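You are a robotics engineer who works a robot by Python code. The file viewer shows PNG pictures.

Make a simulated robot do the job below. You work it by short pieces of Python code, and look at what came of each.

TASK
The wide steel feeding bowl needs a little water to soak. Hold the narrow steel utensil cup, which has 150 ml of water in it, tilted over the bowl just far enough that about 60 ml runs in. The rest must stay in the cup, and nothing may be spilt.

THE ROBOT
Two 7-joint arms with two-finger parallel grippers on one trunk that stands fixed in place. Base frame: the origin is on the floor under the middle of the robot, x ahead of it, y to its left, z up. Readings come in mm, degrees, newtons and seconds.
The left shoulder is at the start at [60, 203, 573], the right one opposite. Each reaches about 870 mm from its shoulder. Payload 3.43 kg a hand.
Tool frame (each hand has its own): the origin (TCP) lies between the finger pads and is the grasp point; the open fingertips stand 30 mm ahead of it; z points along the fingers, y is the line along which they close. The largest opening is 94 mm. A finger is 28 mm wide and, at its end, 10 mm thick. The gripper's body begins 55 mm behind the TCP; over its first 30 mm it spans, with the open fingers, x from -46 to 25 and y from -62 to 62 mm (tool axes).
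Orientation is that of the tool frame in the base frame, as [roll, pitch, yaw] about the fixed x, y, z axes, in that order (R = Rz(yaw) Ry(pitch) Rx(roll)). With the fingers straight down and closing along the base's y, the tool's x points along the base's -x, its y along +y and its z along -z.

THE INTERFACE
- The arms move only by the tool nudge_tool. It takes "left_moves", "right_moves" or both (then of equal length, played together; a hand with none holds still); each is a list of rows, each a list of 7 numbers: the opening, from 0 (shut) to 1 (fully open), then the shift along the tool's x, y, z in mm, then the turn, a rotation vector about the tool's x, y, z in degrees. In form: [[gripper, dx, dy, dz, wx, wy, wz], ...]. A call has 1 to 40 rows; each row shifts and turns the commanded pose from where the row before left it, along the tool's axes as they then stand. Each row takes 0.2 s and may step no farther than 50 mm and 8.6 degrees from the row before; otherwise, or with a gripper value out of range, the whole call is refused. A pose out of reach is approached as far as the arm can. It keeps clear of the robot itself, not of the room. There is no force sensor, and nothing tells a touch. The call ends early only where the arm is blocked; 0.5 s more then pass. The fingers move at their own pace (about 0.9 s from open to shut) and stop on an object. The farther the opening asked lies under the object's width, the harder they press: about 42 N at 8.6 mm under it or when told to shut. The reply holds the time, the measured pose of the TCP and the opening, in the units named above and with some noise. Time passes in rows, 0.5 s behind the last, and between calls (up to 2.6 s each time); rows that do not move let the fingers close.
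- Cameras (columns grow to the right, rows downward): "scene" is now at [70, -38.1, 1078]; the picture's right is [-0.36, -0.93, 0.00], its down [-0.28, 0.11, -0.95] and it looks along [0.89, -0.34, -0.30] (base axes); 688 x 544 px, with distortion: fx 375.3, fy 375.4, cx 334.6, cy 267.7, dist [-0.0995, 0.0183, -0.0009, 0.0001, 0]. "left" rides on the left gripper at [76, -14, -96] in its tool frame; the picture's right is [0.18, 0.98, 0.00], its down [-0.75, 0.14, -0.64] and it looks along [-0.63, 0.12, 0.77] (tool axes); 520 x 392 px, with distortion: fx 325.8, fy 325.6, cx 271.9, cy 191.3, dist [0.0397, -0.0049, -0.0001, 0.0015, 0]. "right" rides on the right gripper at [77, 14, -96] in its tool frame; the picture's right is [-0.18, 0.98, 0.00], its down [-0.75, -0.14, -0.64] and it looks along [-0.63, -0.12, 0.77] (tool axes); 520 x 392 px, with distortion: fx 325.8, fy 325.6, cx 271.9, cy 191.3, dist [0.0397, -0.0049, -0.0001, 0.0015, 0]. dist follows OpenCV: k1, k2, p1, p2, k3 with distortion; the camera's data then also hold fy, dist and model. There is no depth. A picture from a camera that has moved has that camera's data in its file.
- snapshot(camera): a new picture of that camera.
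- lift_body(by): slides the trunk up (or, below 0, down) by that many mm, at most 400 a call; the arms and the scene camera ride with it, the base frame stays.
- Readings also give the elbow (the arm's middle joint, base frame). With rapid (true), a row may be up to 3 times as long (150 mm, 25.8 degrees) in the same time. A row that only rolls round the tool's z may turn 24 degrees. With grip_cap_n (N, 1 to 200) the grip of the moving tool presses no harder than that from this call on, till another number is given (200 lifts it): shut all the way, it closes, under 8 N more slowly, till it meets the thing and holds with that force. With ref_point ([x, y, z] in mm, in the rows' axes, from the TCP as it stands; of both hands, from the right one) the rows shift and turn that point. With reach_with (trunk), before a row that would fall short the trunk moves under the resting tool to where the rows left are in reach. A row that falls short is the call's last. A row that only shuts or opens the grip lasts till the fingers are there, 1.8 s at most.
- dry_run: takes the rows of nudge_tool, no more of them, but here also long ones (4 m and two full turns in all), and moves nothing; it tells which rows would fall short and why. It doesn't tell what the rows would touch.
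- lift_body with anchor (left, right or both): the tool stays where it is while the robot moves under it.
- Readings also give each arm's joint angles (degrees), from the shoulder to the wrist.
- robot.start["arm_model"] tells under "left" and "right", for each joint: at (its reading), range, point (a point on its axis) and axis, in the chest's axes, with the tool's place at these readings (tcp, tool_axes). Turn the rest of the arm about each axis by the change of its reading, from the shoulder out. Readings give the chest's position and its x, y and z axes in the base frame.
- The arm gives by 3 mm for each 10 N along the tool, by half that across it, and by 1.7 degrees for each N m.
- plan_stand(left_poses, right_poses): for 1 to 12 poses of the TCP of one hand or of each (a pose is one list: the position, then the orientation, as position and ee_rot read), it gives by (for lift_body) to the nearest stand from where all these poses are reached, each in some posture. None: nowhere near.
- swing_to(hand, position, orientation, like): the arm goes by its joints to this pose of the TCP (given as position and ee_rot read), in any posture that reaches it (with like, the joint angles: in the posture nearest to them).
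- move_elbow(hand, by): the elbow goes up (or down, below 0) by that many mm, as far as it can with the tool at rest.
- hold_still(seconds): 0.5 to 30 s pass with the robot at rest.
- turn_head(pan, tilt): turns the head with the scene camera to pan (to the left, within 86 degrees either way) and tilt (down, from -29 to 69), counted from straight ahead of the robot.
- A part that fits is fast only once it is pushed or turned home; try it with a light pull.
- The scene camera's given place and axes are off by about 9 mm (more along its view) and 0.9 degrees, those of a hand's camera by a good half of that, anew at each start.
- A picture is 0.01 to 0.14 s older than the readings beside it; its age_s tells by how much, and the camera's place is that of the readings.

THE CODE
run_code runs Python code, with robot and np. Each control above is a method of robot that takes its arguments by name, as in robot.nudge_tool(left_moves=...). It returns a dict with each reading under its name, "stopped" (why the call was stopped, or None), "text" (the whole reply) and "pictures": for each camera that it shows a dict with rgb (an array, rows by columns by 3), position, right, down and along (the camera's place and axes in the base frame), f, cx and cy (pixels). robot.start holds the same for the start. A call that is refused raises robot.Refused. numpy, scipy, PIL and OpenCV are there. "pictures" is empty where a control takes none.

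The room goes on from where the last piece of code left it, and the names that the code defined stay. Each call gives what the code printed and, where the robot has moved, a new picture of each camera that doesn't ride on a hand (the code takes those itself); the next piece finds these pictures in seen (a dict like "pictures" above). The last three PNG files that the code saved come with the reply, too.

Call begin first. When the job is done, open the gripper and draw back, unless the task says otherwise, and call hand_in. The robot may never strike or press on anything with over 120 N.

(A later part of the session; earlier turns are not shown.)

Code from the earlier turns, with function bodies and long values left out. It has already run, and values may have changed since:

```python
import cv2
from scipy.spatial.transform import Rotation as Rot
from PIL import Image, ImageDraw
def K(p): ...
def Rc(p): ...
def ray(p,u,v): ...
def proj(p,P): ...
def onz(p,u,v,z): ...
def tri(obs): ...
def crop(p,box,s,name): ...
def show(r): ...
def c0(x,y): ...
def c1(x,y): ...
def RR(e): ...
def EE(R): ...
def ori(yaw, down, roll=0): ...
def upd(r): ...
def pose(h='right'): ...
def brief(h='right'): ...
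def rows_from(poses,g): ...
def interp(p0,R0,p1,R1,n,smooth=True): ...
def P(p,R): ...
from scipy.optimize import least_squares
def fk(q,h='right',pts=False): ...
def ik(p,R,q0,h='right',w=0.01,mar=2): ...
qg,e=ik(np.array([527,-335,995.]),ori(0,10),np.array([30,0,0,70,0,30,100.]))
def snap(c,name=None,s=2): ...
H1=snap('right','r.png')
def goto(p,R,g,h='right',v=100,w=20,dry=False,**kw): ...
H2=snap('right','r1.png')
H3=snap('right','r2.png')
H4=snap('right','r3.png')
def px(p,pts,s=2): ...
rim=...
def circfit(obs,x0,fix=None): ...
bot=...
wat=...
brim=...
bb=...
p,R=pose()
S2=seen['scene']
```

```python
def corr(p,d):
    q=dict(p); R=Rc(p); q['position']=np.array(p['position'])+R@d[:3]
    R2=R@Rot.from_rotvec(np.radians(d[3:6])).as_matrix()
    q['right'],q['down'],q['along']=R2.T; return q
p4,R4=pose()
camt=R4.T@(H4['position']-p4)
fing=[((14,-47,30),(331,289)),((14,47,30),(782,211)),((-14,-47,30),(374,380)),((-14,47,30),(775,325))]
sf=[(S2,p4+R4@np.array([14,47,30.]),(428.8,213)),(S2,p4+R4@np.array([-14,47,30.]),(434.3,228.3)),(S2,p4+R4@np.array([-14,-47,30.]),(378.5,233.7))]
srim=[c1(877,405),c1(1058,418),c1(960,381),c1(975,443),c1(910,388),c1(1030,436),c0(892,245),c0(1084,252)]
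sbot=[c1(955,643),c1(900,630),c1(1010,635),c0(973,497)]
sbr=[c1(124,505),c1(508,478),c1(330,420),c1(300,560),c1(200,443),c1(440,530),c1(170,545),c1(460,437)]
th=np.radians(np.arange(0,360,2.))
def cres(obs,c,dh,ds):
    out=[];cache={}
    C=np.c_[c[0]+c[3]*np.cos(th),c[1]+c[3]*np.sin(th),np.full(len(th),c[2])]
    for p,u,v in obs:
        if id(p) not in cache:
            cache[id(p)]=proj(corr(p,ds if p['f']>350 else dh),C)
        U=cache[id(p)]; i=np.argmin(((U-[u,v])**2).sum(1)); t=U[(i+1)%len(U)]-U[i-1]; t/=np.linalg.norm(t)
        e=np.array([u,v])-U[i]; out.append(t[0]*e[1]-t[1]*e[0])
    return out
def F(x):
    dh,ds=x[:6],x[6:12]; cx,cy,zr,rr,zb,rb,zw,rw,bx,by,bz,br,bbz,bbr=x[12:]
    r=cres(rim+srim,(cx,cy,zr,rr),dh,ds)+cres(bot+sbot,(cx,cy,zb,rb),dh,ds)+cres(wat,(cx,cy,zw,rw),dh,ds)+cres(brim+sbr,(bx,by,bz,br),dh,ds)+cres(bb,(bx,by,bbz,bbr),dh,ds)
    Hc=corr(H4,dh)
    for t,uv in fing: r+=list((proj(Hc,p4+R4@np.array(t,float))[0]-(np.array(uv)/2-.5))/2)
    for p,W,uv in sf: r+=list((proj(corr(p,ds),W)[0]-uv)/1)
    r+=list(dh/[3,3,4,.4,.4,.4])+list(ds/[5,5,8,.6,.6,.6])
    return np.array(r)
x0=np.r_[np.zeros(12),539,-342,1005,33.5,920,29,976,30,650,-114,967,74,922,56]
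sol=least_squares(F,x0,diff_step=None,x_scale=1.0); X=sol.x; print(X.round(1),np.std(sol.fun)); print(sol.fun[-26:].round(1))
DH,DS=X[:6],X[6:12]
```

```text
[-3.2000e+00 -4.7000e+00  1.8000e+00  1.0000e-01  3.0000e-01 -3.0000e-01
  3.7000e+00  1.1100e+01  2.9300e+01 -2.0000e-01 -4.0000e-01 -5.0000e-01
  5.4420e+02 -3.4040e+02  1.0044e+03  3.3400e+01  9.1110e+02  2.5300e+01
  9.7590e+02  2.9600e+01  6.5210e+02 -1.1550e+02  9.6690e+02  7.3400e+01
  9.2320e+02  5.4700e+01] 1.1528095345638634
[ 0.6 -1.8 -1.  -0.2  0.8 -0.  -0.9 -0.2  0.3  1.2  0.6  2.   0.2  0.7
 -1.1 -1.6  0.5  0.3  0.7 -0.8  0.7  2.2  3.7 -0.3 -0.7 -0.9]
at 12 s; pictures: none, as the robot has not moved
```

```python
def warp(p,z,x0=500,x1=800,y0=-460,y1=-200,s=1.):
    xs,ys=np.meshgrid(np.arange(x0,x1,s),np.arange(y0,y1,s),indexing='ij')
    U=proj(p,np.c_[xs.ravel(),ys.ravel(),np.full(xs.size,z)]).reshape(*xs.shape,2).astype(np.float32)
    g=cv2.cvtColor(p['rgb'],cv2.COLOR_RGB2GRAY).astype(np.float32)
    return cv2.remap(g,U[...,0],U[...,1],cv2.INTER_LINEAR)
def hp(a): return cv2.GaussianBlur(a,(0,0),1.5)-cv2.GaussianBlur(a,(0,0),8)
for dh in (DH,np.zeros(6)):
 for a,b in ((H1,H4),(H2,H4),(H1,H3)):
  res=[]
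  for z in range(900,940,2):
    A=hp(warp(corr(a,dh),z,600,720,-290,-215));B=hp(warp(corr(b,dh),z,600,720,-290,-215))
    res.append((np.corrcoef(A.ravel(),B.ravel())[0,1].round(2),z))
  print(max(res))
def overlay(p,circs,name,box,s,d=None):
    pc=corr(p,(DS if p['f']>350 else DH) if d is None else d)
    im=Image.fromarray(p['rgb']).crop(box); im=im.resize((im.width*s,im.height*s),Image.BICUBIC); dr=ImageDraw.Draw(im)
    for C in circs:
        for u,v in (proj(pc,C)+.5-box[:2])*s: dr.ellipse([u-1,v-1,u+1,v+1],fill=(255,0,0))
    im.save(name)
def circ(x,y,z,r,n=60):
    t=np.linspace(0,2*np.pi,n,endpoint=False); return np.c_[x+r*np.cos(t),y+r*np.sin(t),np.full(n,z)]
overlay(H2,[circ(544.2,-340.4,1004.4,33.4),circ(544.2,-340.4,976,29.6),circ(544.2,-340.4,918,28)],'a.png',(240,100,360,245),7)
overlay(H4,[circ(544.2,-340.4,1004.4,33.4),circ(544.2,-340.4,976,29.6),circ(544.2,-340.4,921,26)],'b.png',(240,150,370,280),7)
```

```text
(np.float64(0.12), 922)
(np.float64(0.13), 922)
(np.float64(0.14), 922)
(np.float64(0.14), 918)
(np.float64(0.17), 916)
(np.float64(0.16), 916)
at 12 s; pictures: a.png, b.png
```

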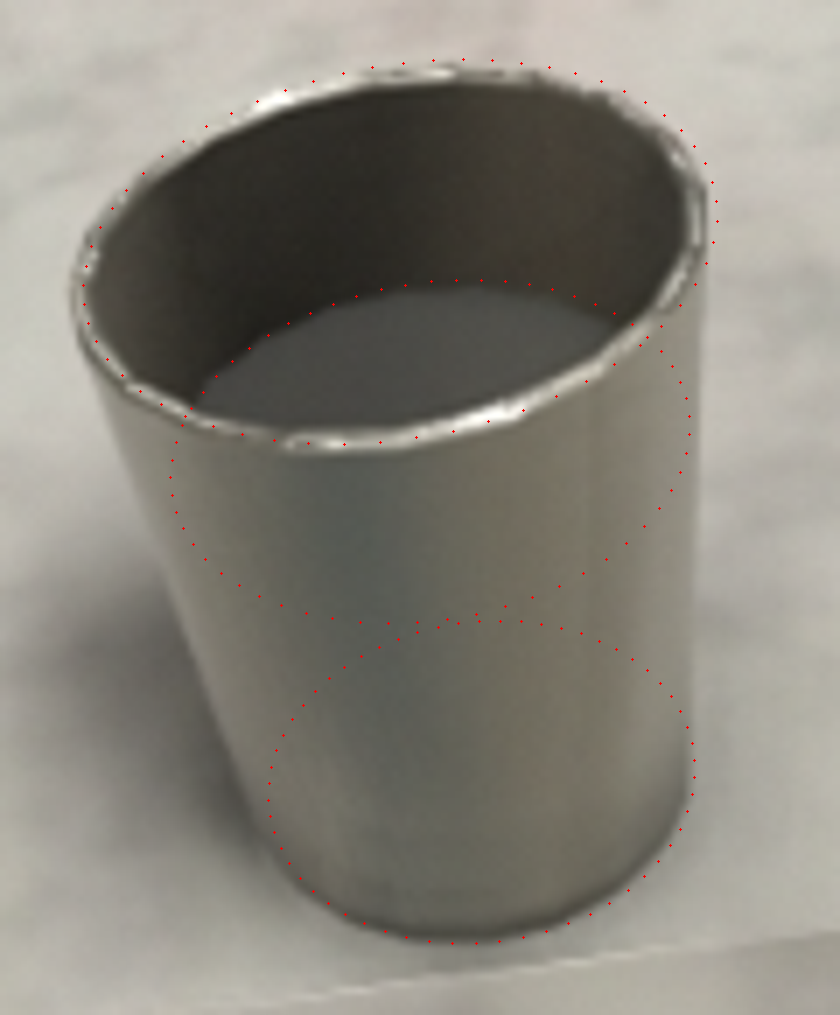

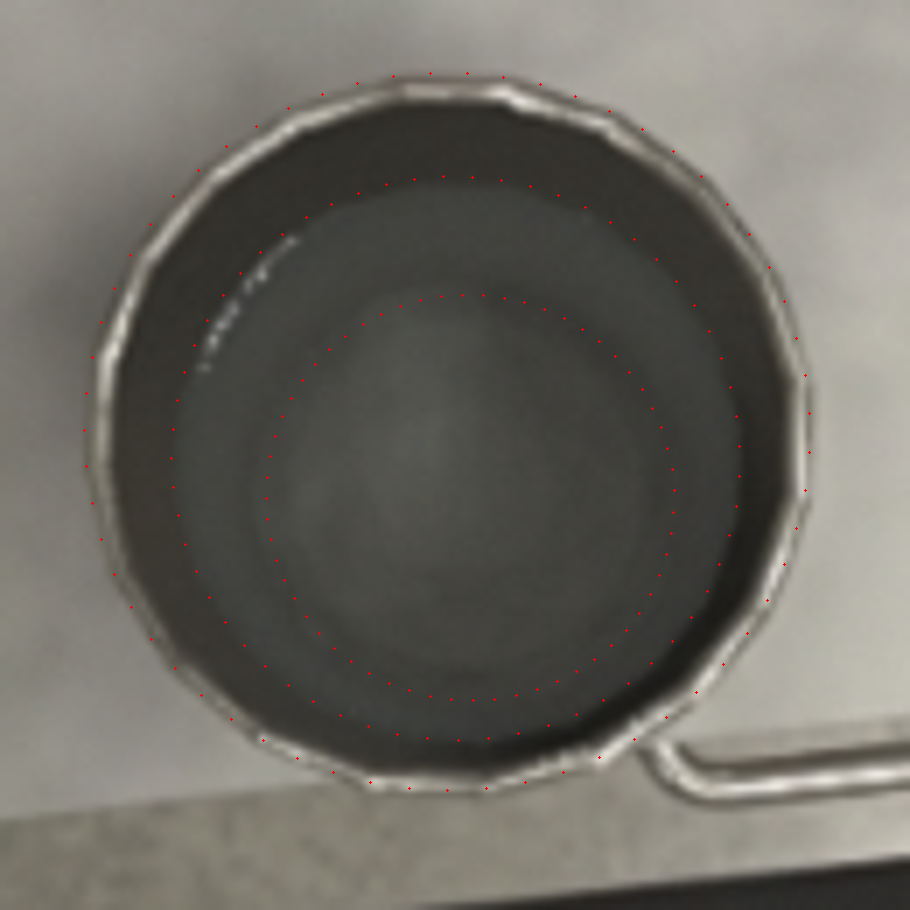

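```python
def held(th,rt=31.5,rb=26.8,D=84,head=0):
    h=(np.arange(400)+.5)/400*D; r=rb+(rt-rb)*h/D; t=np.radians(th)
    # wet where h cos - s sin <= D cos - rt sin + head
    s0=((h-D)*np.cos(t)+rt*np.sin(t)-head)/max(np.sin(t),1e-6)
    a=np.clip(s0/r,-1,1); return (r*r*(np.arccos(a)-a*np.sqrt(1-a*a))).sum()*D/400/1000
h=np.linspace(0,84,841); r_=26.8+4.7*h/84; V=np.cumsum(np.pi*r_**2*.1)/1000; print('freeboard',84-h[np.searchsorted(V,150)],V[-1])
for t in range(30,68,2): print(t,round(held(t),1),round(held(t,head=1.5),1),round(held(t,D=87),1))
BOWL=np.array([652,-115,967.]); CZ=918; GH=59; CC=4; CH=87
def pourpose(tilt,yaw,phi,back,z):
    hd=np.radians(yaw+phi); d=np.array([np.cos(hd),np.sin(hd),0]); ax=np.cross([0,0,1],d)
    R=Rot.from_rotvec(ax*np.radians(tilt)).as_matrix()@ori(yaw,0)
    lt=np.array([CH-GH,-33.4*np.sin(np.radians(phi)),CC+33.4*np.cos(np.radians(phi))])
    lip=np.array([*(BOWL[:2]-back*d[:2]),z]); return lip-R@lt,R
tt=np.linspace(0,2*np.pi,48,endpoint=False)
cup=np.array([[hh-GH,(28.5+4.9*hh/CH)*np.sin(a),CC+(28.5+4.9*hh/CH)*np.cos(a)] for hh in np.linspace(0,CH,30) for a in tt])
fin=np.array([[x,s*y,z] for x in(-14,0,14) for s in(-1,1) for y in (32,44) for z in np.linspace(-55,30,12)])
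body=np.array([[x,y,z] for x in(-46,-20,25) for y in(-62,-30,0,30,62) for z in(-55,-85)])
def clear(p,R):
    W=p+np.r_[cup,fin,body]@R.T; rr=np.hypot(*(W[:,:2]-BOWL[:2]).T)
    a=np.array([57,CZ]);b=np.array([73.4,967]);Q=np.c_[rr,W[:,2]]
    s=np.clip((Q-a)@(b-a)/((b-a)@(b-a)),0,1); return np.linalg.norm(Q-a-s[:,None]*(b-a),axis=1).min().round(1),(W[:,2].min()-CZ).round(1)
def lipz(t,yaw,phi,back,c=10):
    for z in np.arange(1080,975,-1.):
        if min(clear(*pourpose(t,yaw,phi,back,z)))<c: return z+1
    return z
for yaw,phi in((10,25),(20,25),(15,0),(15,35)):
    q=qg
    for t in (0,20,30,40,50,60,66):
        z=lipz(t,yaw,phi,30); p,R=pourpose(t,yaw,phi,30,z); q,e=ik(p,R,q); print(yaw,phi,t,z,p.round(),q.round(),round(e,1))
```

```text
freeboard 25.099999999999994 224.99095393142298
30 170.7 175.7 178.6
32 166.5 171.6 174.4
34 162.1 167.3 170.0
36 157.5 162.8 165.4
38 152.8 158.2 160.6
40 147.8 153.4 155.7
42 142.6 148.3 150.4
44 137.1 142.9 144.9
46 131.3 137.3 139.1
48 125.1 131.3 132.8
50 118.5 124.9 126.2
52 111.5 118.0 119.1
54 103.8 110.7 111.4
56 95.6 102.7 103.1
58 87.0 94.2 94.2
60 78.5 85.6 85.2
62 70.1 77.1 76.3
64 62.0 68.8 67.5
66 54.1 60.7 59.1
10 25 0 1064.0 [ 596. -152. 1036.] [  5.   1.  27. 101.  58. -15. 103.] 0.0
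10 25 20 1055.0 [ 590. -156. 1041.] [ 12.   4.  40.  86. 128. -33.  24.] 0.0
10 25 30 1049.0 [ 589. -157. 1043.] [  9.   9.  42.  77. 130. -49.  15.] 0.0
10 25 40 1028.0 [ 588. -157. 1030.] [  4.  14.  42.  70. 129. -62.   9.] 0.0
10 25 50 1012.0 [ 589. -157. 1022.] [ -2.  20.  41.  60. 125. -76.   4.] 0.0
10 25 60 1005.0 [ 591. -155. 1023.] [-12.  28.  38.  44. 120. -92.  -5.] 0.0
10 25 66 1002.0 [ 593. -154. 1024.] [ -20.   36.   34.   27.  115. -102.  -14.] 0.0
20 25 0 1064.0 [ 603. -161. 1036.] [  1.   1.  16.  97. 114.   4.  46.] 0.1
20 25 20 1055.0 [ 598. -166. 1041.] [  7.   4.  28.  83. 160. -28. -10.] 0.0
20 25 30 1049.0 [ 597. -168. 1043.] [  3.   8.  28.  74. 153. -44. -10.] 0.0
20 25 40 1028.0 [ 597. -168. 1030.] [ -1.  12.  27.  67. 148. -56. -11.] 0.0
20 25 50 1012.0 [ 598. -167. 1022.] [ -7.  18.  26.  58. 142. -70. -13.] 0.0
20 25 60 1005.0 [ 599. -165. 1023.] [-14.  26.  24.  43. 136. -86. -19.] 0.0
20 25 66 1002.0 [ 601. -164. 1024.] [-20.  34.  21.  27. 132. -96. -26.] 0.0
15 0 0 1064.0 [ 587. -132. 1036.] [  6.   0.  28. 102.  52. -10. 110.] 0.0
15 0 20 1055.0 [ 580. -134. 1041.] [ 19.   4.  48.  85. 138. -33.  22.] 0.0
15 0 30 1049.0 [ 578. -135. 1043.] [ 13.  10.  49.  74. 138. -51.  18.] 0.0
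15 0 40 1028.0 [ 578. -135. 1031.] [  7.  16.  48.  65. 137. -66.  16.] 0.0
15 0 50 1012.0 [ 579. -135. 1023.] [ -1.  24.  46.  52. 134. -83.  13.] 0.0
15 0 60 1001.0 [ 582. -134. 1019.] [ -14.   35.   41.   28.  128. -102.    6.] 0.0
15 0 66 995.0 [ 584. -133. 1018.] [ -23.   41.   26.   13.  134. -109.   -1.] 9.5
15 35 0 1064.0 [ 607. -165. 1036.] [  7.   2.  24.  98.  35.  -5. 125.] 0.0
15 35 20 1055.0 [ 603. -170. 1041.] [-69.   6. -54.  85. -17.  23. 170.] 0.1
15 35 30 1049.0 [ 602. -172. 1043.] [-66.  10. -52.  77. -13.  36. 163.] 0.0
15 35 40 1028.0 [ 601. -172. 1030.] [-63.  14. -51.  72. -13.  45. 158.] 0.0
15 35 50 1012.0 [ 602. -171. 1022.] [-59.  19. -50.  65. -12.  56. 153.] 0.0
15 35 60 1003.0 [ 604. -169. 1021.] [-55.  25. -49.  55. -10.  67. 147.] 0.0
15 35 66 1004.0 [ 605. -168. 1026.] [-50.  30. -48.  44.  -9.  76. 143.] 0.0
at 12 s; pictures: none, as the robot has not moved
```

```python
YAW,PHI,BACK=12,30,30
ZT={t:lipz(t,YAW,PHI,BACK) for t in (0,10,20,30,35,40,45,50,55,60,66)}; print(ZT)
def pp(t):
    z=np.interp(t,[0,20,30,40,50,60,66],[1072,1060,1050,1029,1013,1006,1004])
    return pourpose(t,YAW,PHI,BACK,z)
print([(t,clear(*pp(t))) for t in range(0,67,5)])
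goto((520,-335,1075),ori(0,0),1)
goto(*pp(0),1)
def tiltrows(t0,t1,n,g,smooth=True):
    s=np.linspace(0,1,n+1)
    if smooth: s=(1-np.cos(np.pi*s))/2
    return rows_from([pp(t0+(t1-t0)*a) for a in s],g)
print(robot.dry_run(right_moves=tiltrows(0,64,30,1))['text'])
```

```text
{0: np.float64(1064.0), 10: np.float64(1059.0), 20: np.float64(1055.0), 30: np.float64(1049.0), 35: np.float64(1039.0), 40: np.float64(1028.0), 45: np.float64(1020.0), 50: np.float64(1012.0), 55: np.float64(1006.0), 60: np.float64(1005.0), 66: np.float64(1003.0)}
[(0, (np.float64(18.0), np.float64(67.0))), (5, (np.float64(17.9), np.float64(64.8))), (10, (np.float64(17.3), np.float64(63.2))), (15, (np.float64(16.2), np.float64(62.2))), (20, (np.float64(14.8), np.float64(61.9))), (25, (np.float64(11.4), np.float64(60.2))), (30, (np.float64(11.0), np.float64(59.1))), (35, (np.float64(10.8), np.float64(53.0))), (40, (np.float64(10.8), np.float64(47.5))), (45, (np.float64(11.4), np.float64(44.9))), (50, (np.float64(10.9), np.float64(42.8))), (55, (np.float64(13.3), np.float64(45.6))), (60, (np.float64(11.3), np.float64(48.7))), (65, (np.float64(10.9), np.float64(54.0)))]
right t 15.9 p [ 520.8 -335.9 1074.2] yaw 0.1 down -0.2 yz 0.2 gap 93.8 q [20.6, -16.8, 15.5, 100.9, 52.3, 7.5, 112.2] elb [0.8, -286.5, 1023.6] stopped None
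right t 19.4 p [ 598.1 -156.4 1044.9] yaw 11.7 down 0.1 yz -0.1 gap 93.8 q [31.3, 1.1, 52.6, 98.1, 65.1, -11.4, 95.5] elb [99.4, -310.9, 1018.9] stopped None
every row is in reach
at 19 s; pictures: scene
```

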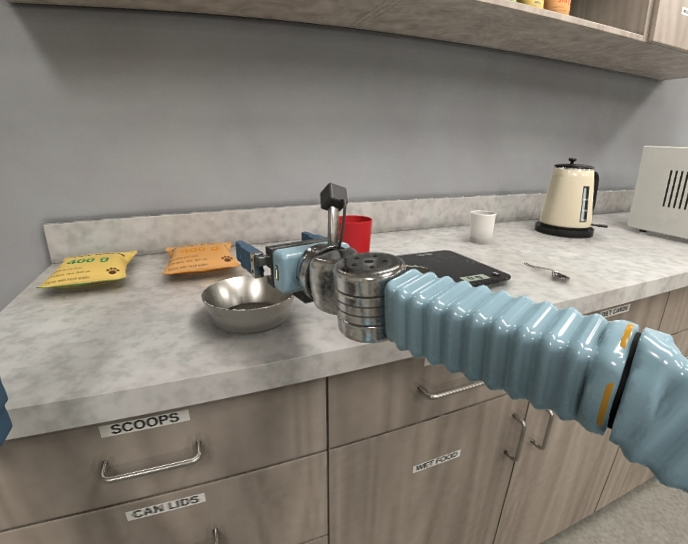

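```python
def err(p,R,h='right'):
    a,B=pose(h); return (a-p).round(1),Rot.from_matrix(B@R.T).as_rotvec(degrees=True).round(2)
for a,b in((0,20),(20,40),(40,52),(52,63)):
    upd(robot.nudge_tool(right_moves=tiltrows(a,b,12,0.7))); brief(); print(err(*pp(b)))
snap('right','r.png');
```

```text
right t 21.9 p [ 592.9 -162.9 1046.5] yaw 10.6 down 16.9 yz 9.8 gap 66.0 q [29.3, 5.4, 57.7, 84.8, 129.1, -32.1, 18.8] elb [119.8, -319.0, 1012.8] stopped None
(array([-2.6,  0.3,  0.2]), array([ 0.1 , -0.31,  0.12]))
right t 24.7 p [ 592.4 -163.1 1032.5] yaw 4.8 down 33.9 yz 18.8 gap 66.0 q [16.1, 15.7, 57.8, 70.2, 123.2, -62.5, 6.7] elb [176.3, -315.7, 995.2] stopped None
(array([-1.6,  1.4,  1.3]), array([-0.07,  0.07, -0.2 ]))
right t 27.6 p [ 593.1 -163.  1023.6] yaw -1.2 down 42.9 yz 23.5 gap 66.0 q [5.6, 22.5, 55.0, 59.7, 117.6, -78.9, -0.7] elb [213.7, -294.9, 986.2] stopped None
(array([-2. ,  0.5,  0.2]), array([-0.24, -0.08,  0.22]))
right t 30.2 p [ 595.6 -161.3 1025.9] yaw -9.6 down 50.5 yz 26.5 gap 66.0 q [-7.9, 31.0, 50.2, 42.5, 110.2, -94.8, -11.3] elb [250.0, -247.1, 975.5] stopped None
(array([-1.8,  0.2,  0.8]), array([-0. ,  0. ,  0.2]))
at 30 s; pictures: scene, r.png
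```

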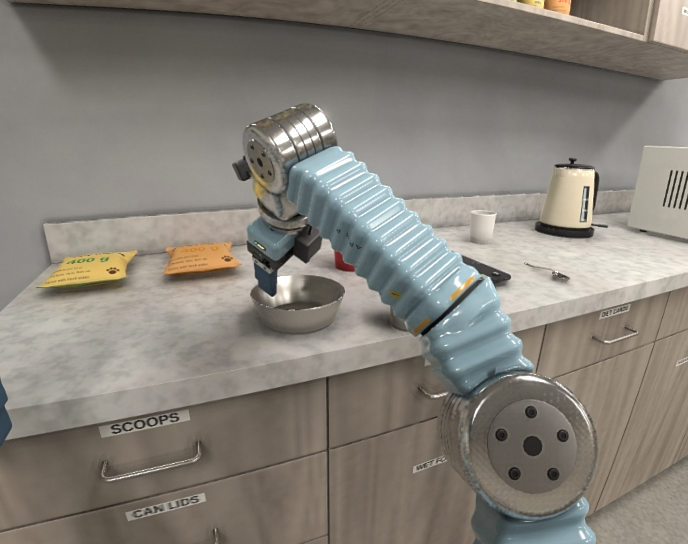

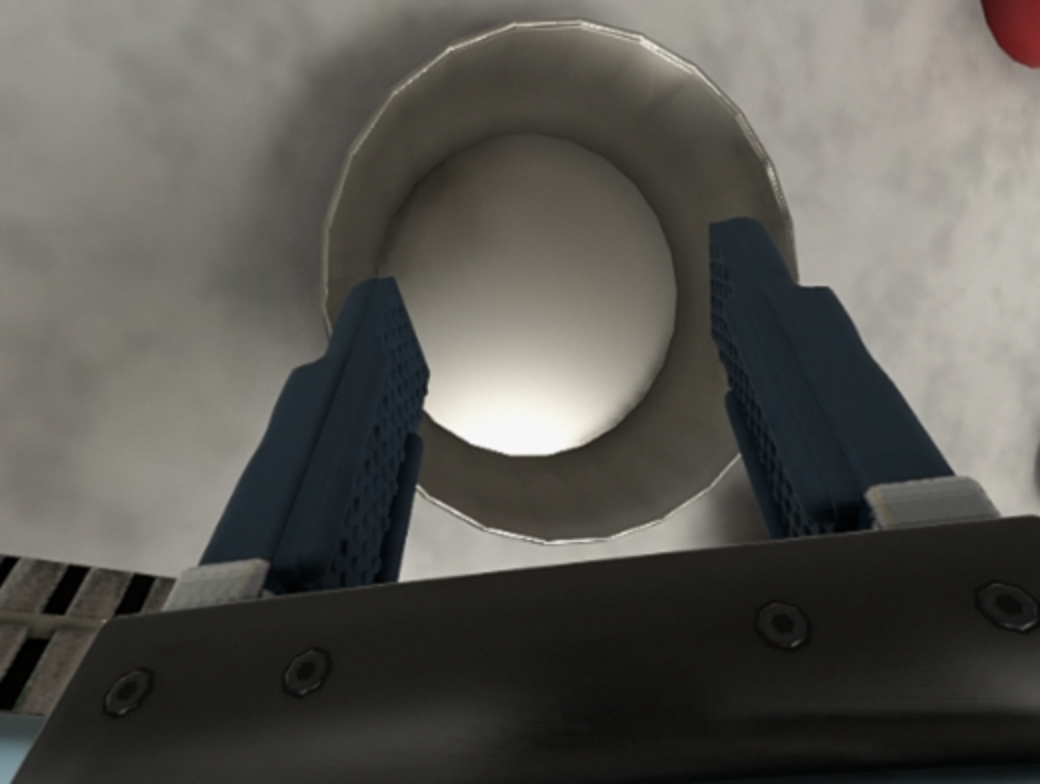

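```python
H5=snap('right'); S5=snap('scene')
crop(S5,(170,200,460,370),5,'a.png')
b5=px(H5,[(322,280),(345,165),(400,90),(520,22),(580,19),(690,62),(770,165),(795,260),(720,478),(660,521),(550,544),(480,528),(420,492)])
Hc=corr(H5,DH)
W=np.array([onz(Hc,u,v,967) for _,u,v in b5])
s=least_squares(lambda x:np.hypot(*(W[:,:2]-x[:2]).T)-x[2],[650,-150,73]); print(s.x,np.std(s.fun))
overlay(H5,[circ(*BOWL,73.4,90)],'b.png',(0,0,520,392),2)
# lowest points of the hand along the rehearsed path
for t in (0,20,40,52,63):
    p,R=pp(t); print(t,(p+fin@R.T)[:,2].min().round(),(p+body@R.T)[:,2].min().round())
```

```text
[ 626.71702571 -187.2704791    73.86479006] 0.3356523729721391
0 1030.0 998.0
20 1017.0 1009.0
40 990.0 1007.0
52 977.0 1008.0
63 976.0 1019.0
at 30 s; pictures: a.png, b.png
```

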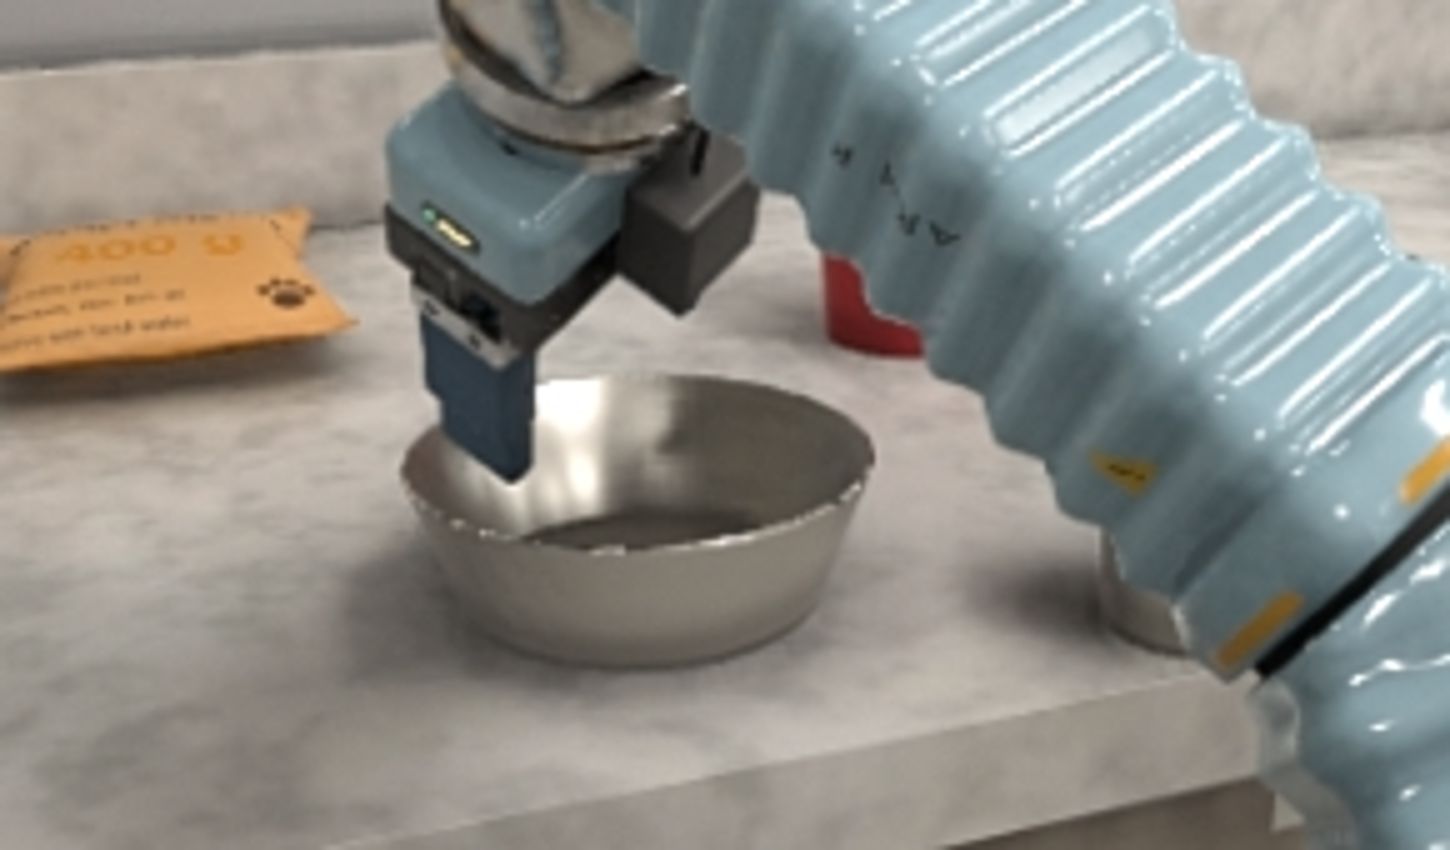

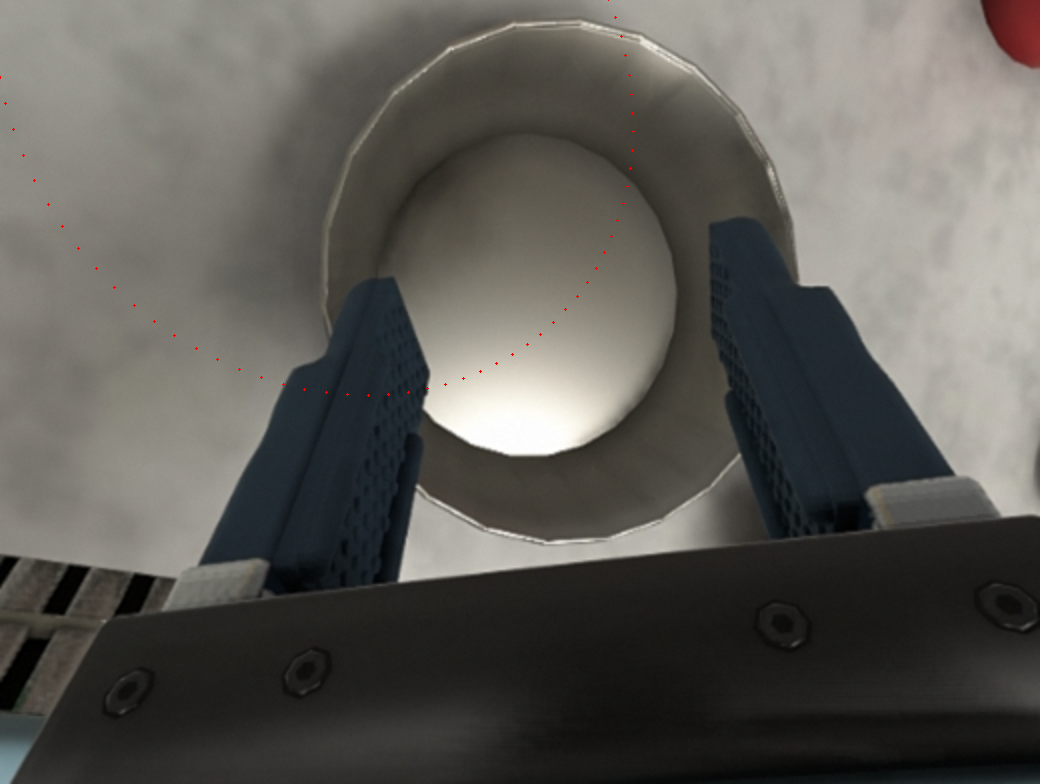

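```python
p,R=pose(); goto(p+[-10,0,25],R,0.7)
p0_,R0_=pp(0)
goto(p0_+[-20,-10,30],R0_,1,w=15)
S6=snap('scene','s.png',1)
goto((430,-341,1070),ori(0,0),1)
H6=snap('right')
BOWL=np.array([626.7,-187.3,967.])
overlay(H6,[circ(*BOWL,73.6,90),circ(544.2,-340.4,1004.4,33.4),circ(544.2,-340.4,918,28.5)],'b.png',(0,0,520,392),2)
```

```text
right t 31.3 p [ 585.9 -160.6 1050.2] yaw -9.9 down 50.6 yz 26.5 gap 66.0 q [-15.0, 33.4, 48.4, 31.5, 106.5, -99.8, -16.5] elb [252.5, -220.4, 977.9] stopped None
right t 38.5 p [ 581.6 -169.4 1074.9] yaw 11.9 down -0.0 yz -0.3 gap 94.1 q [53.8, -6.6, 68.5, 95.2, 117.9, -3.2, 49.0] elb [71.2, -283.7, 1028.1] stopped None
right t 42.3 p [ 429.9 -340.5 1070.3] yaw 0.3 down -0.1 yz -0.1 gap 94.1 q [-15.8, -30.9, -7.4, 110.8, 135.4, -13.0, 19.9] elb [-75.1, -354.1, 973.2] stopped None
at 42 s; pictures: scene, s.png, b.png
```

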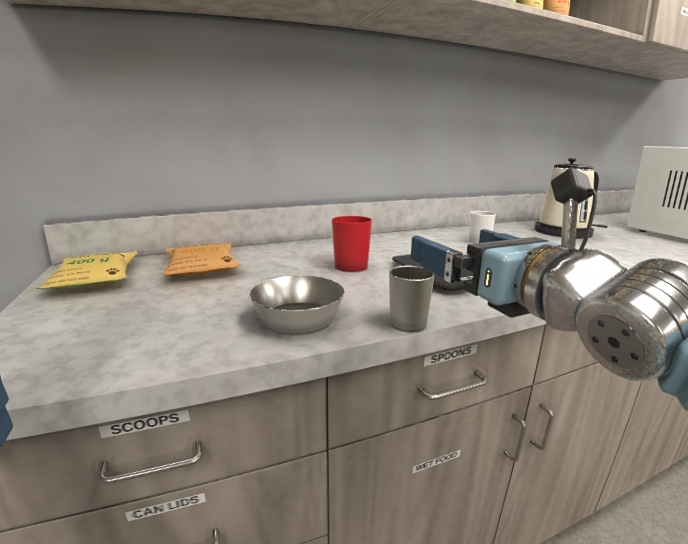

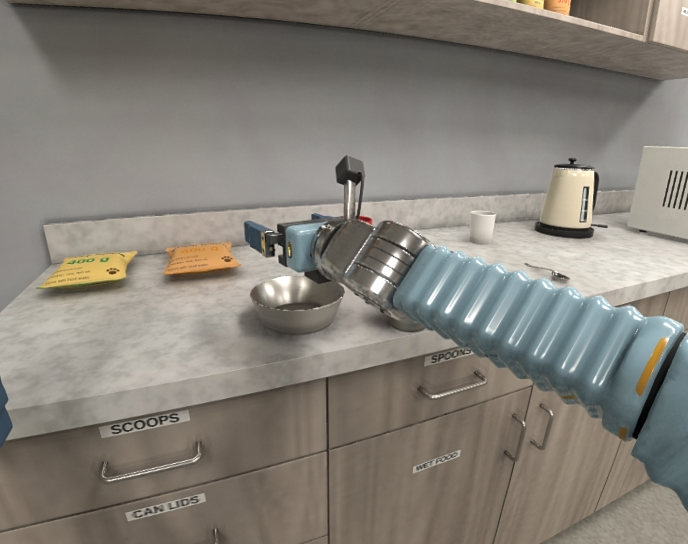

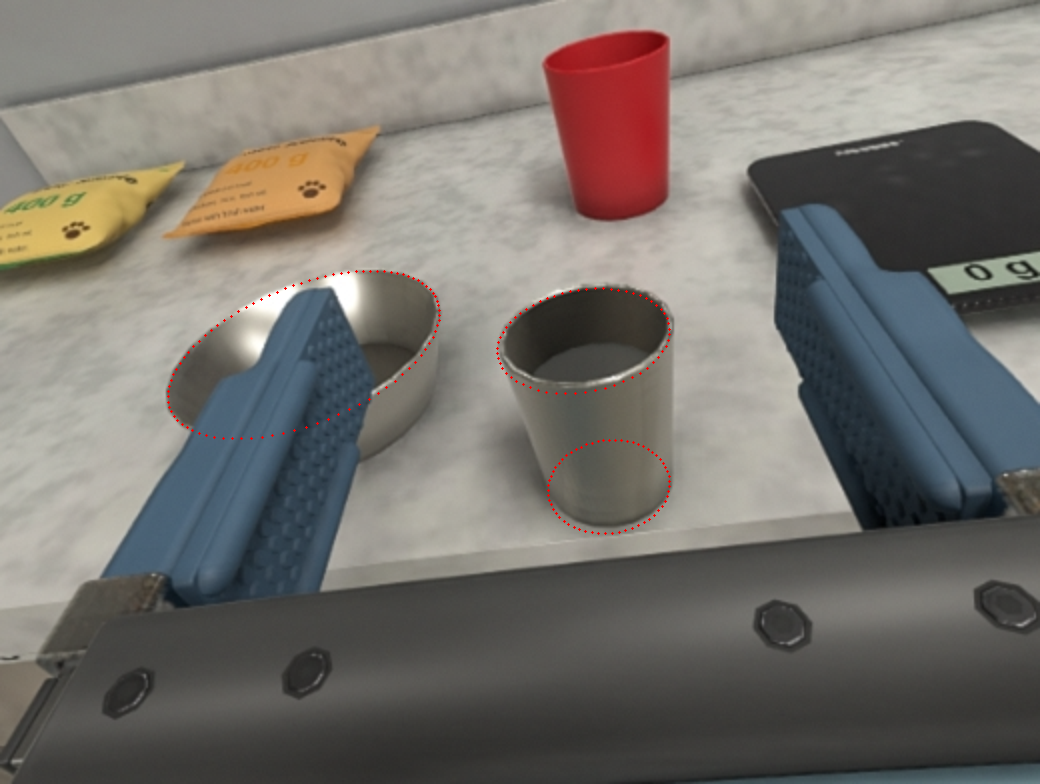

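```python
goto((450,-341,979),ori(0,0),1)
H7=snap('right')
overlay(H7,[circ(*BOWL,73.6,90),circ(544.2,-340.4,1004.4,33.4),circ(544.2,-340.4,918,28.5)],'b.png',(0,0,520,392),2)
crop(snap('scene'),(340,220,600,400),5,'a.png')
```

```text
right t 44.2 p [ 449.6 -341.5  979.3] yaw -0.0 down 0.1 yz 0.4 gap 94.1 q [3.1, -28.8, -3.7, 125.4, 136.3, 8.9, 21.0] elb [-73.9, -307.6, 993.6] stopped None
at 44 s; pictures: scene, b.png, a.png
```

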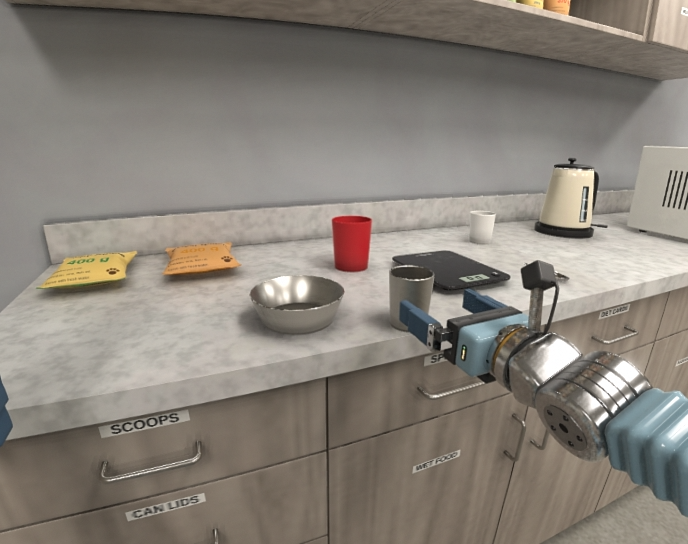

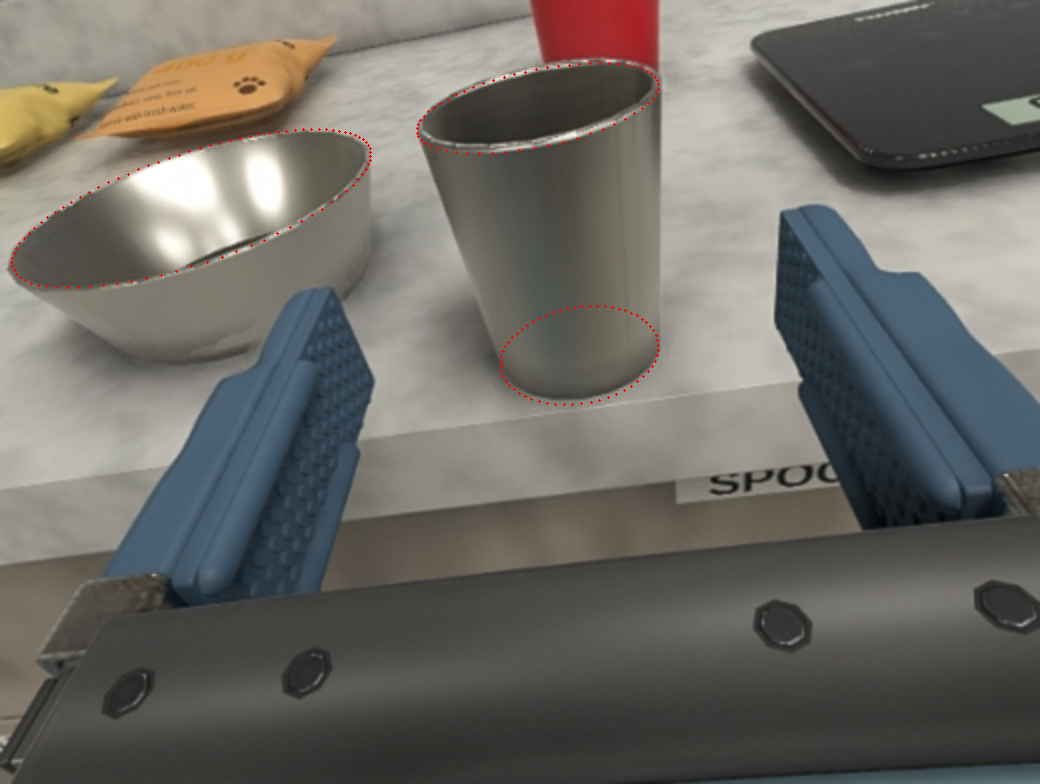

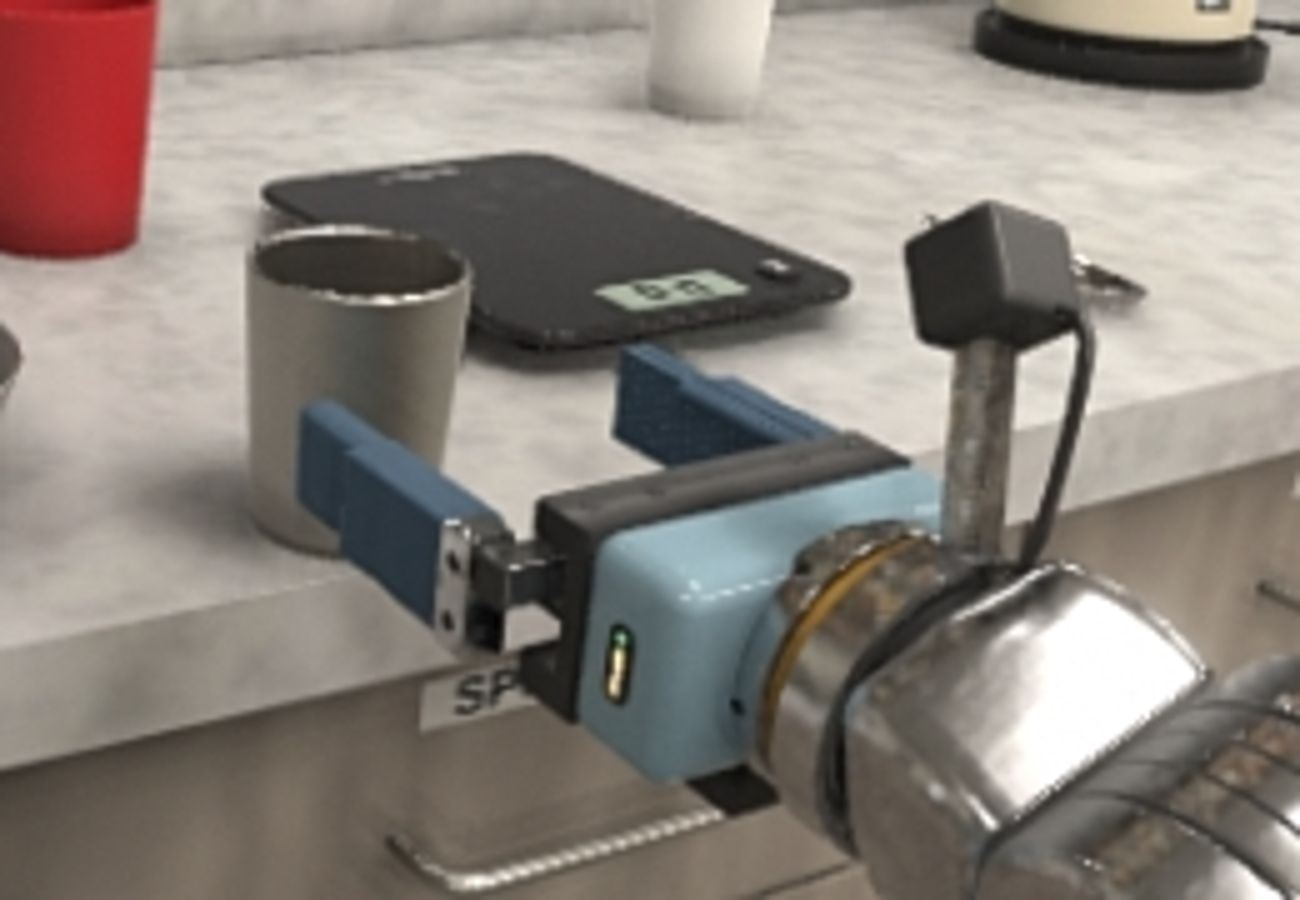

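```python
goto((540,-340.4,979),ori(0,0),1,v=70)
H8=snap('right')
overlay(H8,[circ(544.2,-340.4,1004.4,33.4),circ(544.2,-340.4,976,29.6)],'b.png',(0,0,520,392),2)
```

```text
right t 46.9 p [ 539.8 -340.3  980. ] yaw -0.1 down -0.0 yz -0.0 gap 94.1 q [14.9, -13.2, 7.1, 114.1, 145.0, 13.8, 15.9] elb [17.3, -304.8, 1022.2] stopped None
at 47 s; pictures: scene, b.png
```

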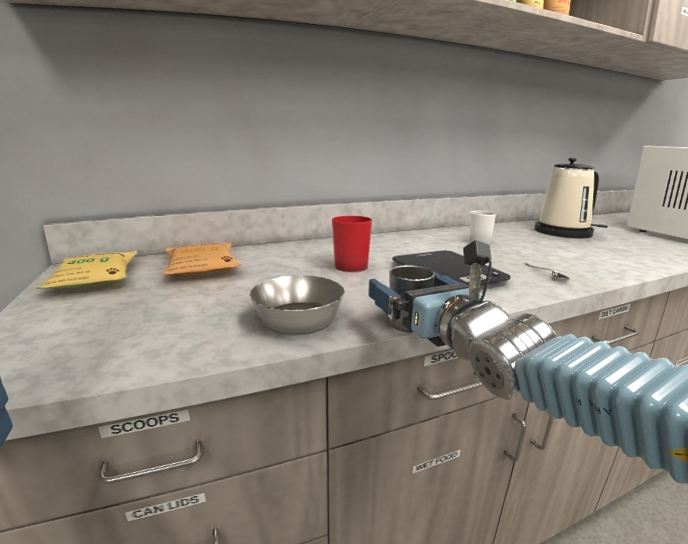

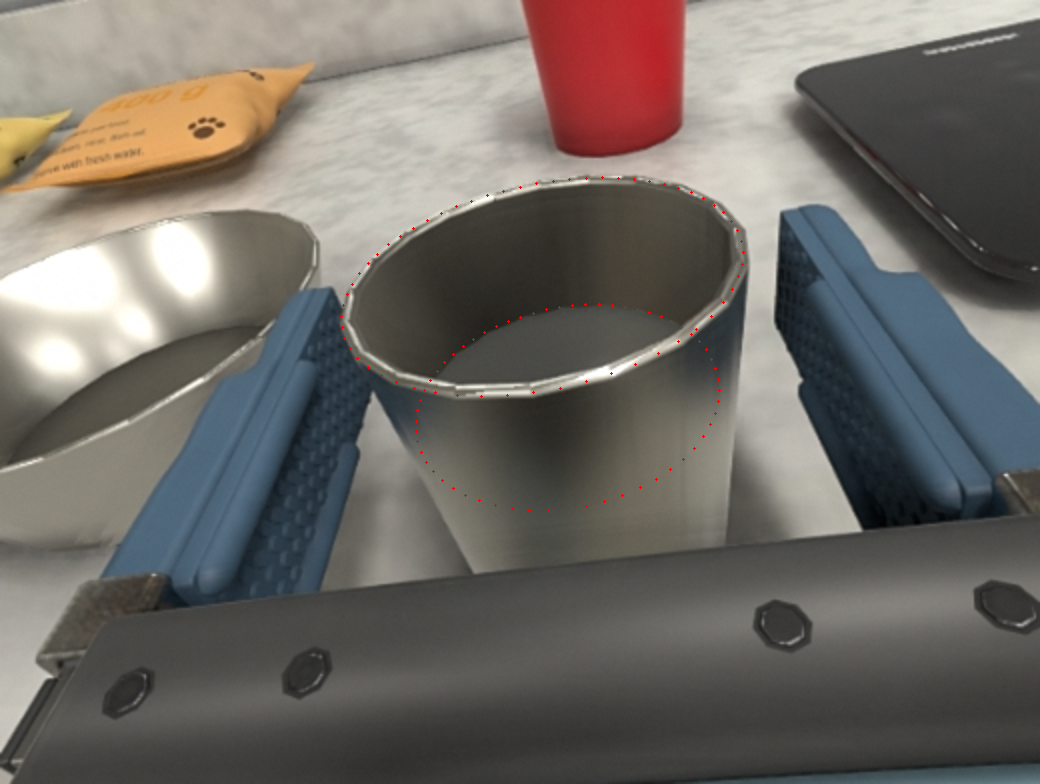

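```python
G=0.5
def grip(seq):
    upd(robot.nudge_tool(right_moves=[[g,0,0,0,0,0,0] for g in seq])); brief()
grip([0.86,0.78,0.74,0.70,0.66,0.62,0.56,G,G])
GP=pose()[0].copy()
H9=snap('right')
overlay(H9,[circ(544.2,-340.4,1004.4,33.4),circ(544.2,-340.4,976,29.6)],'b.png',(0,0,520,392),2)
Hc=corr(H6,DH)
print([onz(corr(H2,DH),x/2-.5,y/2-.5,939).round() for x,y in [(745,90),(1005,38),(870,258),(938,197),(953,222)]])
print([onz(corr(H1,DH),x/2-.5,y/2-.5,939).round() for x,y in [(735,162),(1040,105),(818,105),(930,86),(981,85)]])
```

```text
right t 49.2 p [ 539.9 -340.4  979.6] yaw -0.2 down -0.0 yz -0.1 gap 69.2 q [15.1, -13.2, 7.2, 114.2, 145.2, 14.0, 15.8] elb [18.9, -307.3, 1020.1] stopped None
[array([ 820., -460.,  939.]), array([ 818., -628.,  939.]), array([ 607., -470.,  939.]), array([ 648., -517.,  939.]), array([ 625., -514.,  939.])]
[array([ 610., -465.,  939.]), array([ 612., -625.,  939.]), array([ 649., -521.,  939.]), array([ 647., -582.,  939.]), array([ 639., -606.,  939.])]
at 49 s; pictures: scene, b.png
```

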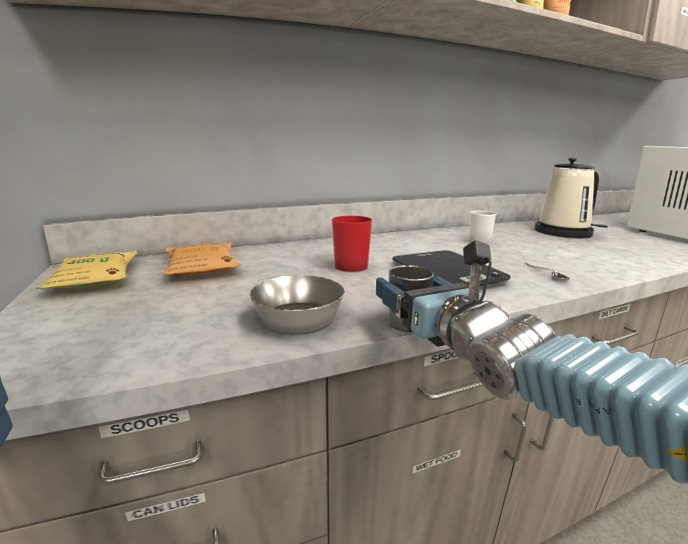

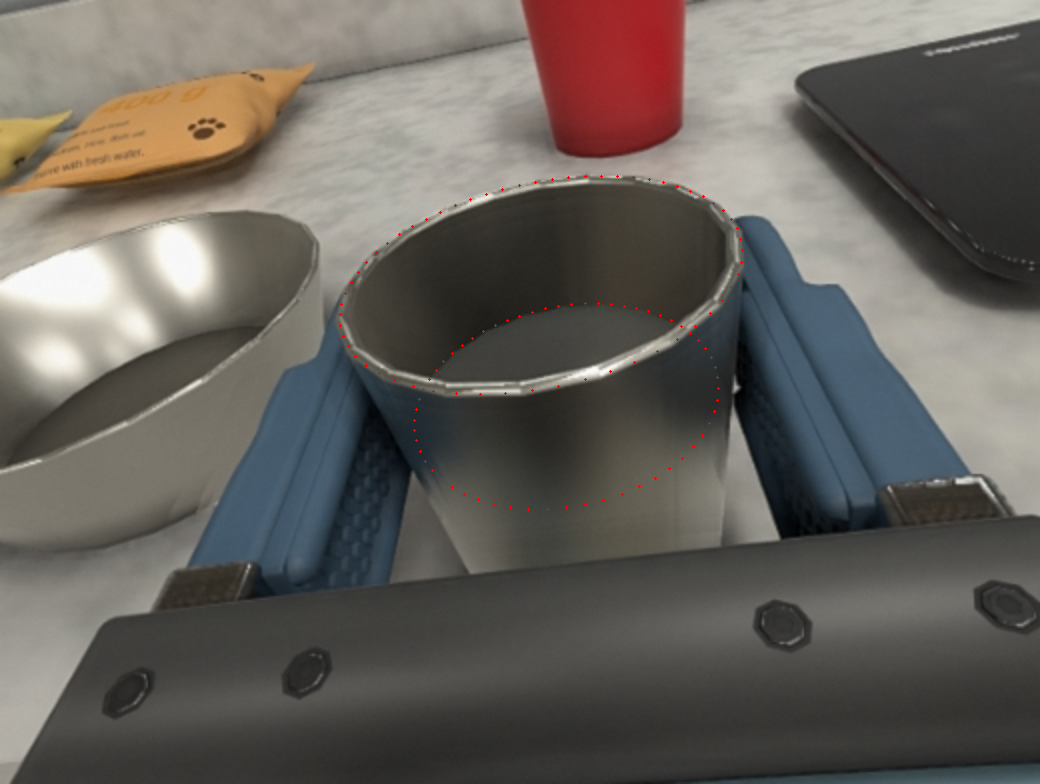

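```python
def dispcorners(p):
    a=p['rgb'].astype(int); m=((a[...,1]-a[...,0]>8)&(a[...,1]-a[...,2]>8)&(a[...,1]>120)).astype(np.uint8)
    m[:, :380]=0
    return m
for nm,H in (('H1',H1),('H2',H2),('H3',H3),('H4',H4),('H6',H6),('H7',H7)):
    pass
obs=[(corr(H,DH),x/2-.5,y/2-.5) for H,(x,y) in ((H1,(818,105)),(H2,(938,197)),(H3,(982,179)),(H4,(1011,139)),(H6,(928,269)),(H7,(983,104)))]
print(tri(obs))
obs=[(corr(H,DH),x/2-.5,y/2-.5) for H,(x,y) in ((H1,(828,131)),(H2,(954,223)),(H3,(999,222)),(H4,(1025,192)),(H6,(944,294)),(H7,(1010,125)))]
print(tri(obs))
goto((540,-340.4,1030),ori(0,0),G,v=50)
H10=snap('right','r.png')
print(goto((708,-533,1030),ori(-25,0),G,dry=True))
```

```text
[ 646.74006617 -518.18869706  940.39504949]
[ 623.487154   -517.23758531  939.56289143]
right t 51.1 p [ 540.9 -341.3 1028.8] yaw -0.1 down -0.1 yz -0.2 gap 69.2 q [3.3, -13.4, 0.5, 106.0, 136.1, 3.9, 24.0] elb [16.0, -318.1, 1012.7] stopped None
right hand would fall short: row 12, 13, 14, 15, 16, 17, 18, 19 (row 12: joint 1 at its end (1 is at the shoulder); short by 10.0 mm and 1.0 degrees; another posture of the arm reaches the last pose; with reach_with the robot looks for a place from which the rows are in reach)
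at 51 s; pictures: scene, r.png
```

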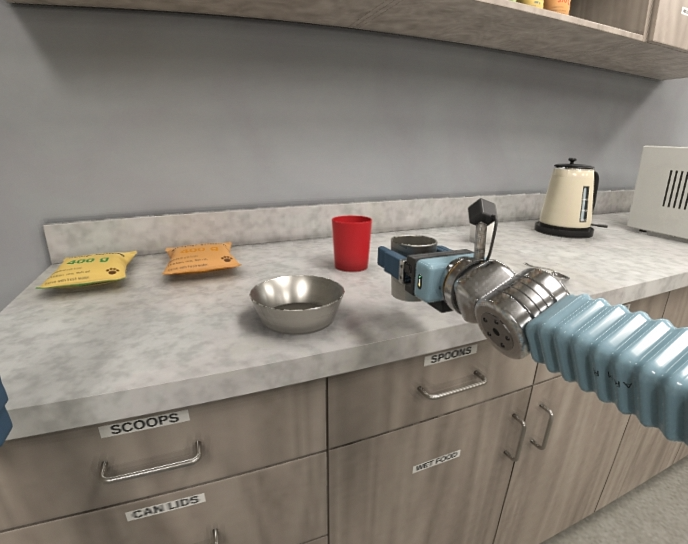

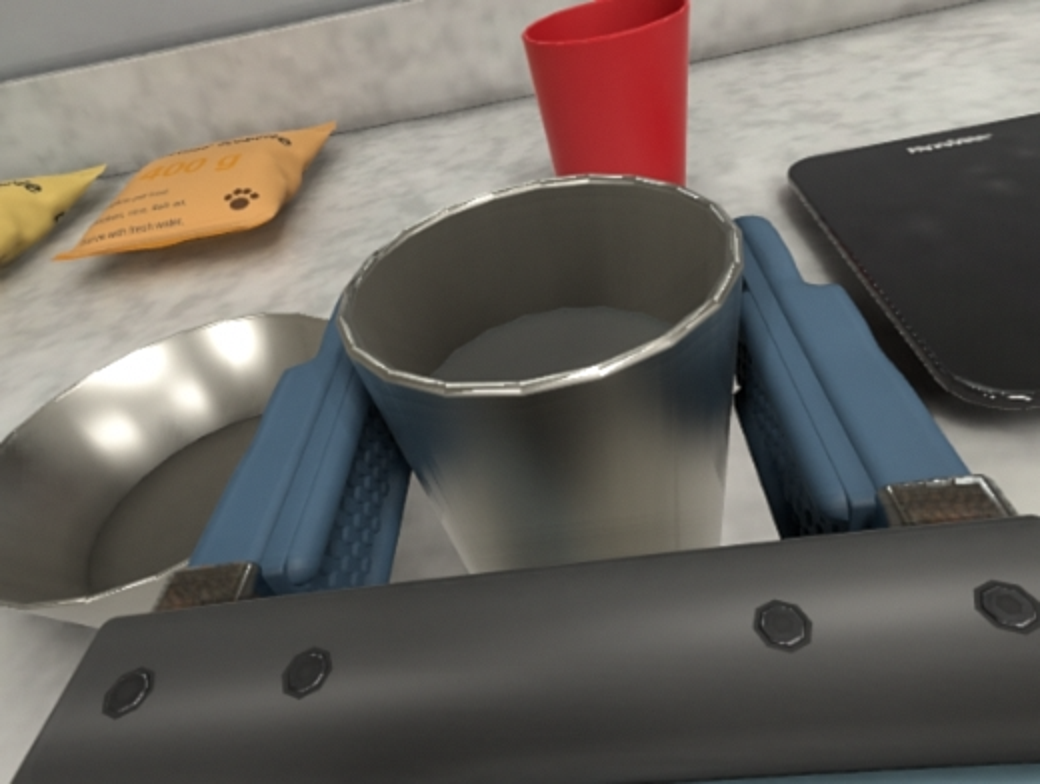

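```python
def pathrows(wps,g,v=100,w=20):
    p0,R0=pose(); rows=[]
    for p,R in wps:
        p=np.array(p,float); d=np.linalg.norm(p-p0); a=np.degrees(Rot.from_matrix(R0.T@R).magnitude())
        n=int(max(3,np.ceil(max(d/v,a/w)*1.57/0.2)))
        rows+=rows_from(interp(p0,R0,p,R,n),g); p0,R0=p,R
    return rows
for xy in ((708,-533),(690,-515)):
  for yaw in (0,-10,-20,-35,-45):
    print(xy,yaw,robot.dry_run(right_moves=pathrows([((*xy,1030),ori(yaw,0)),((*xy,1000),ori(yaw,0))],G))['text'][:150])
```

```text
(708, -533) 0 every row is in reach
(708, -533) -10 every row is in reach
(708, -533) -20 every row is in reach
(708, -533) -35 right hand would fall short: row 12, 13, 14, 15, 16, 17, 18, 19 (row 12: joint 1 at its end (1 is at the shoulder); short by 7.0 mm and 1.0 degrees; a
(708, -533) -45 right hand would fall short: row 13, 14, 15, 16, 17, 18, 19 (row 13: joint 1 at its end (1 is at the shoulder); short by 19.0 mm and 3.0 degrees; anot
(690, -515) 0 every row is in reach
(690, -515) -10 every row is in reach
(690, -515) -20 every row is in reach
(690, -515) -35 right hand would fall short: row 12, 13, 14, 15, 16, 17 (row 12: joint 1 at its end (1 is at the shoulder); short by 8.0 mm and 1.0 degrees; another p
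(690, -515) -45 right hand would fall short: row 12, 13, 14, 15, 16, 17 (row 12: joint 1 at its end (1 is at the shoulder); short by 4.0 mm and 1.0 degrees; another p
at 51 s; pictures: scene
```

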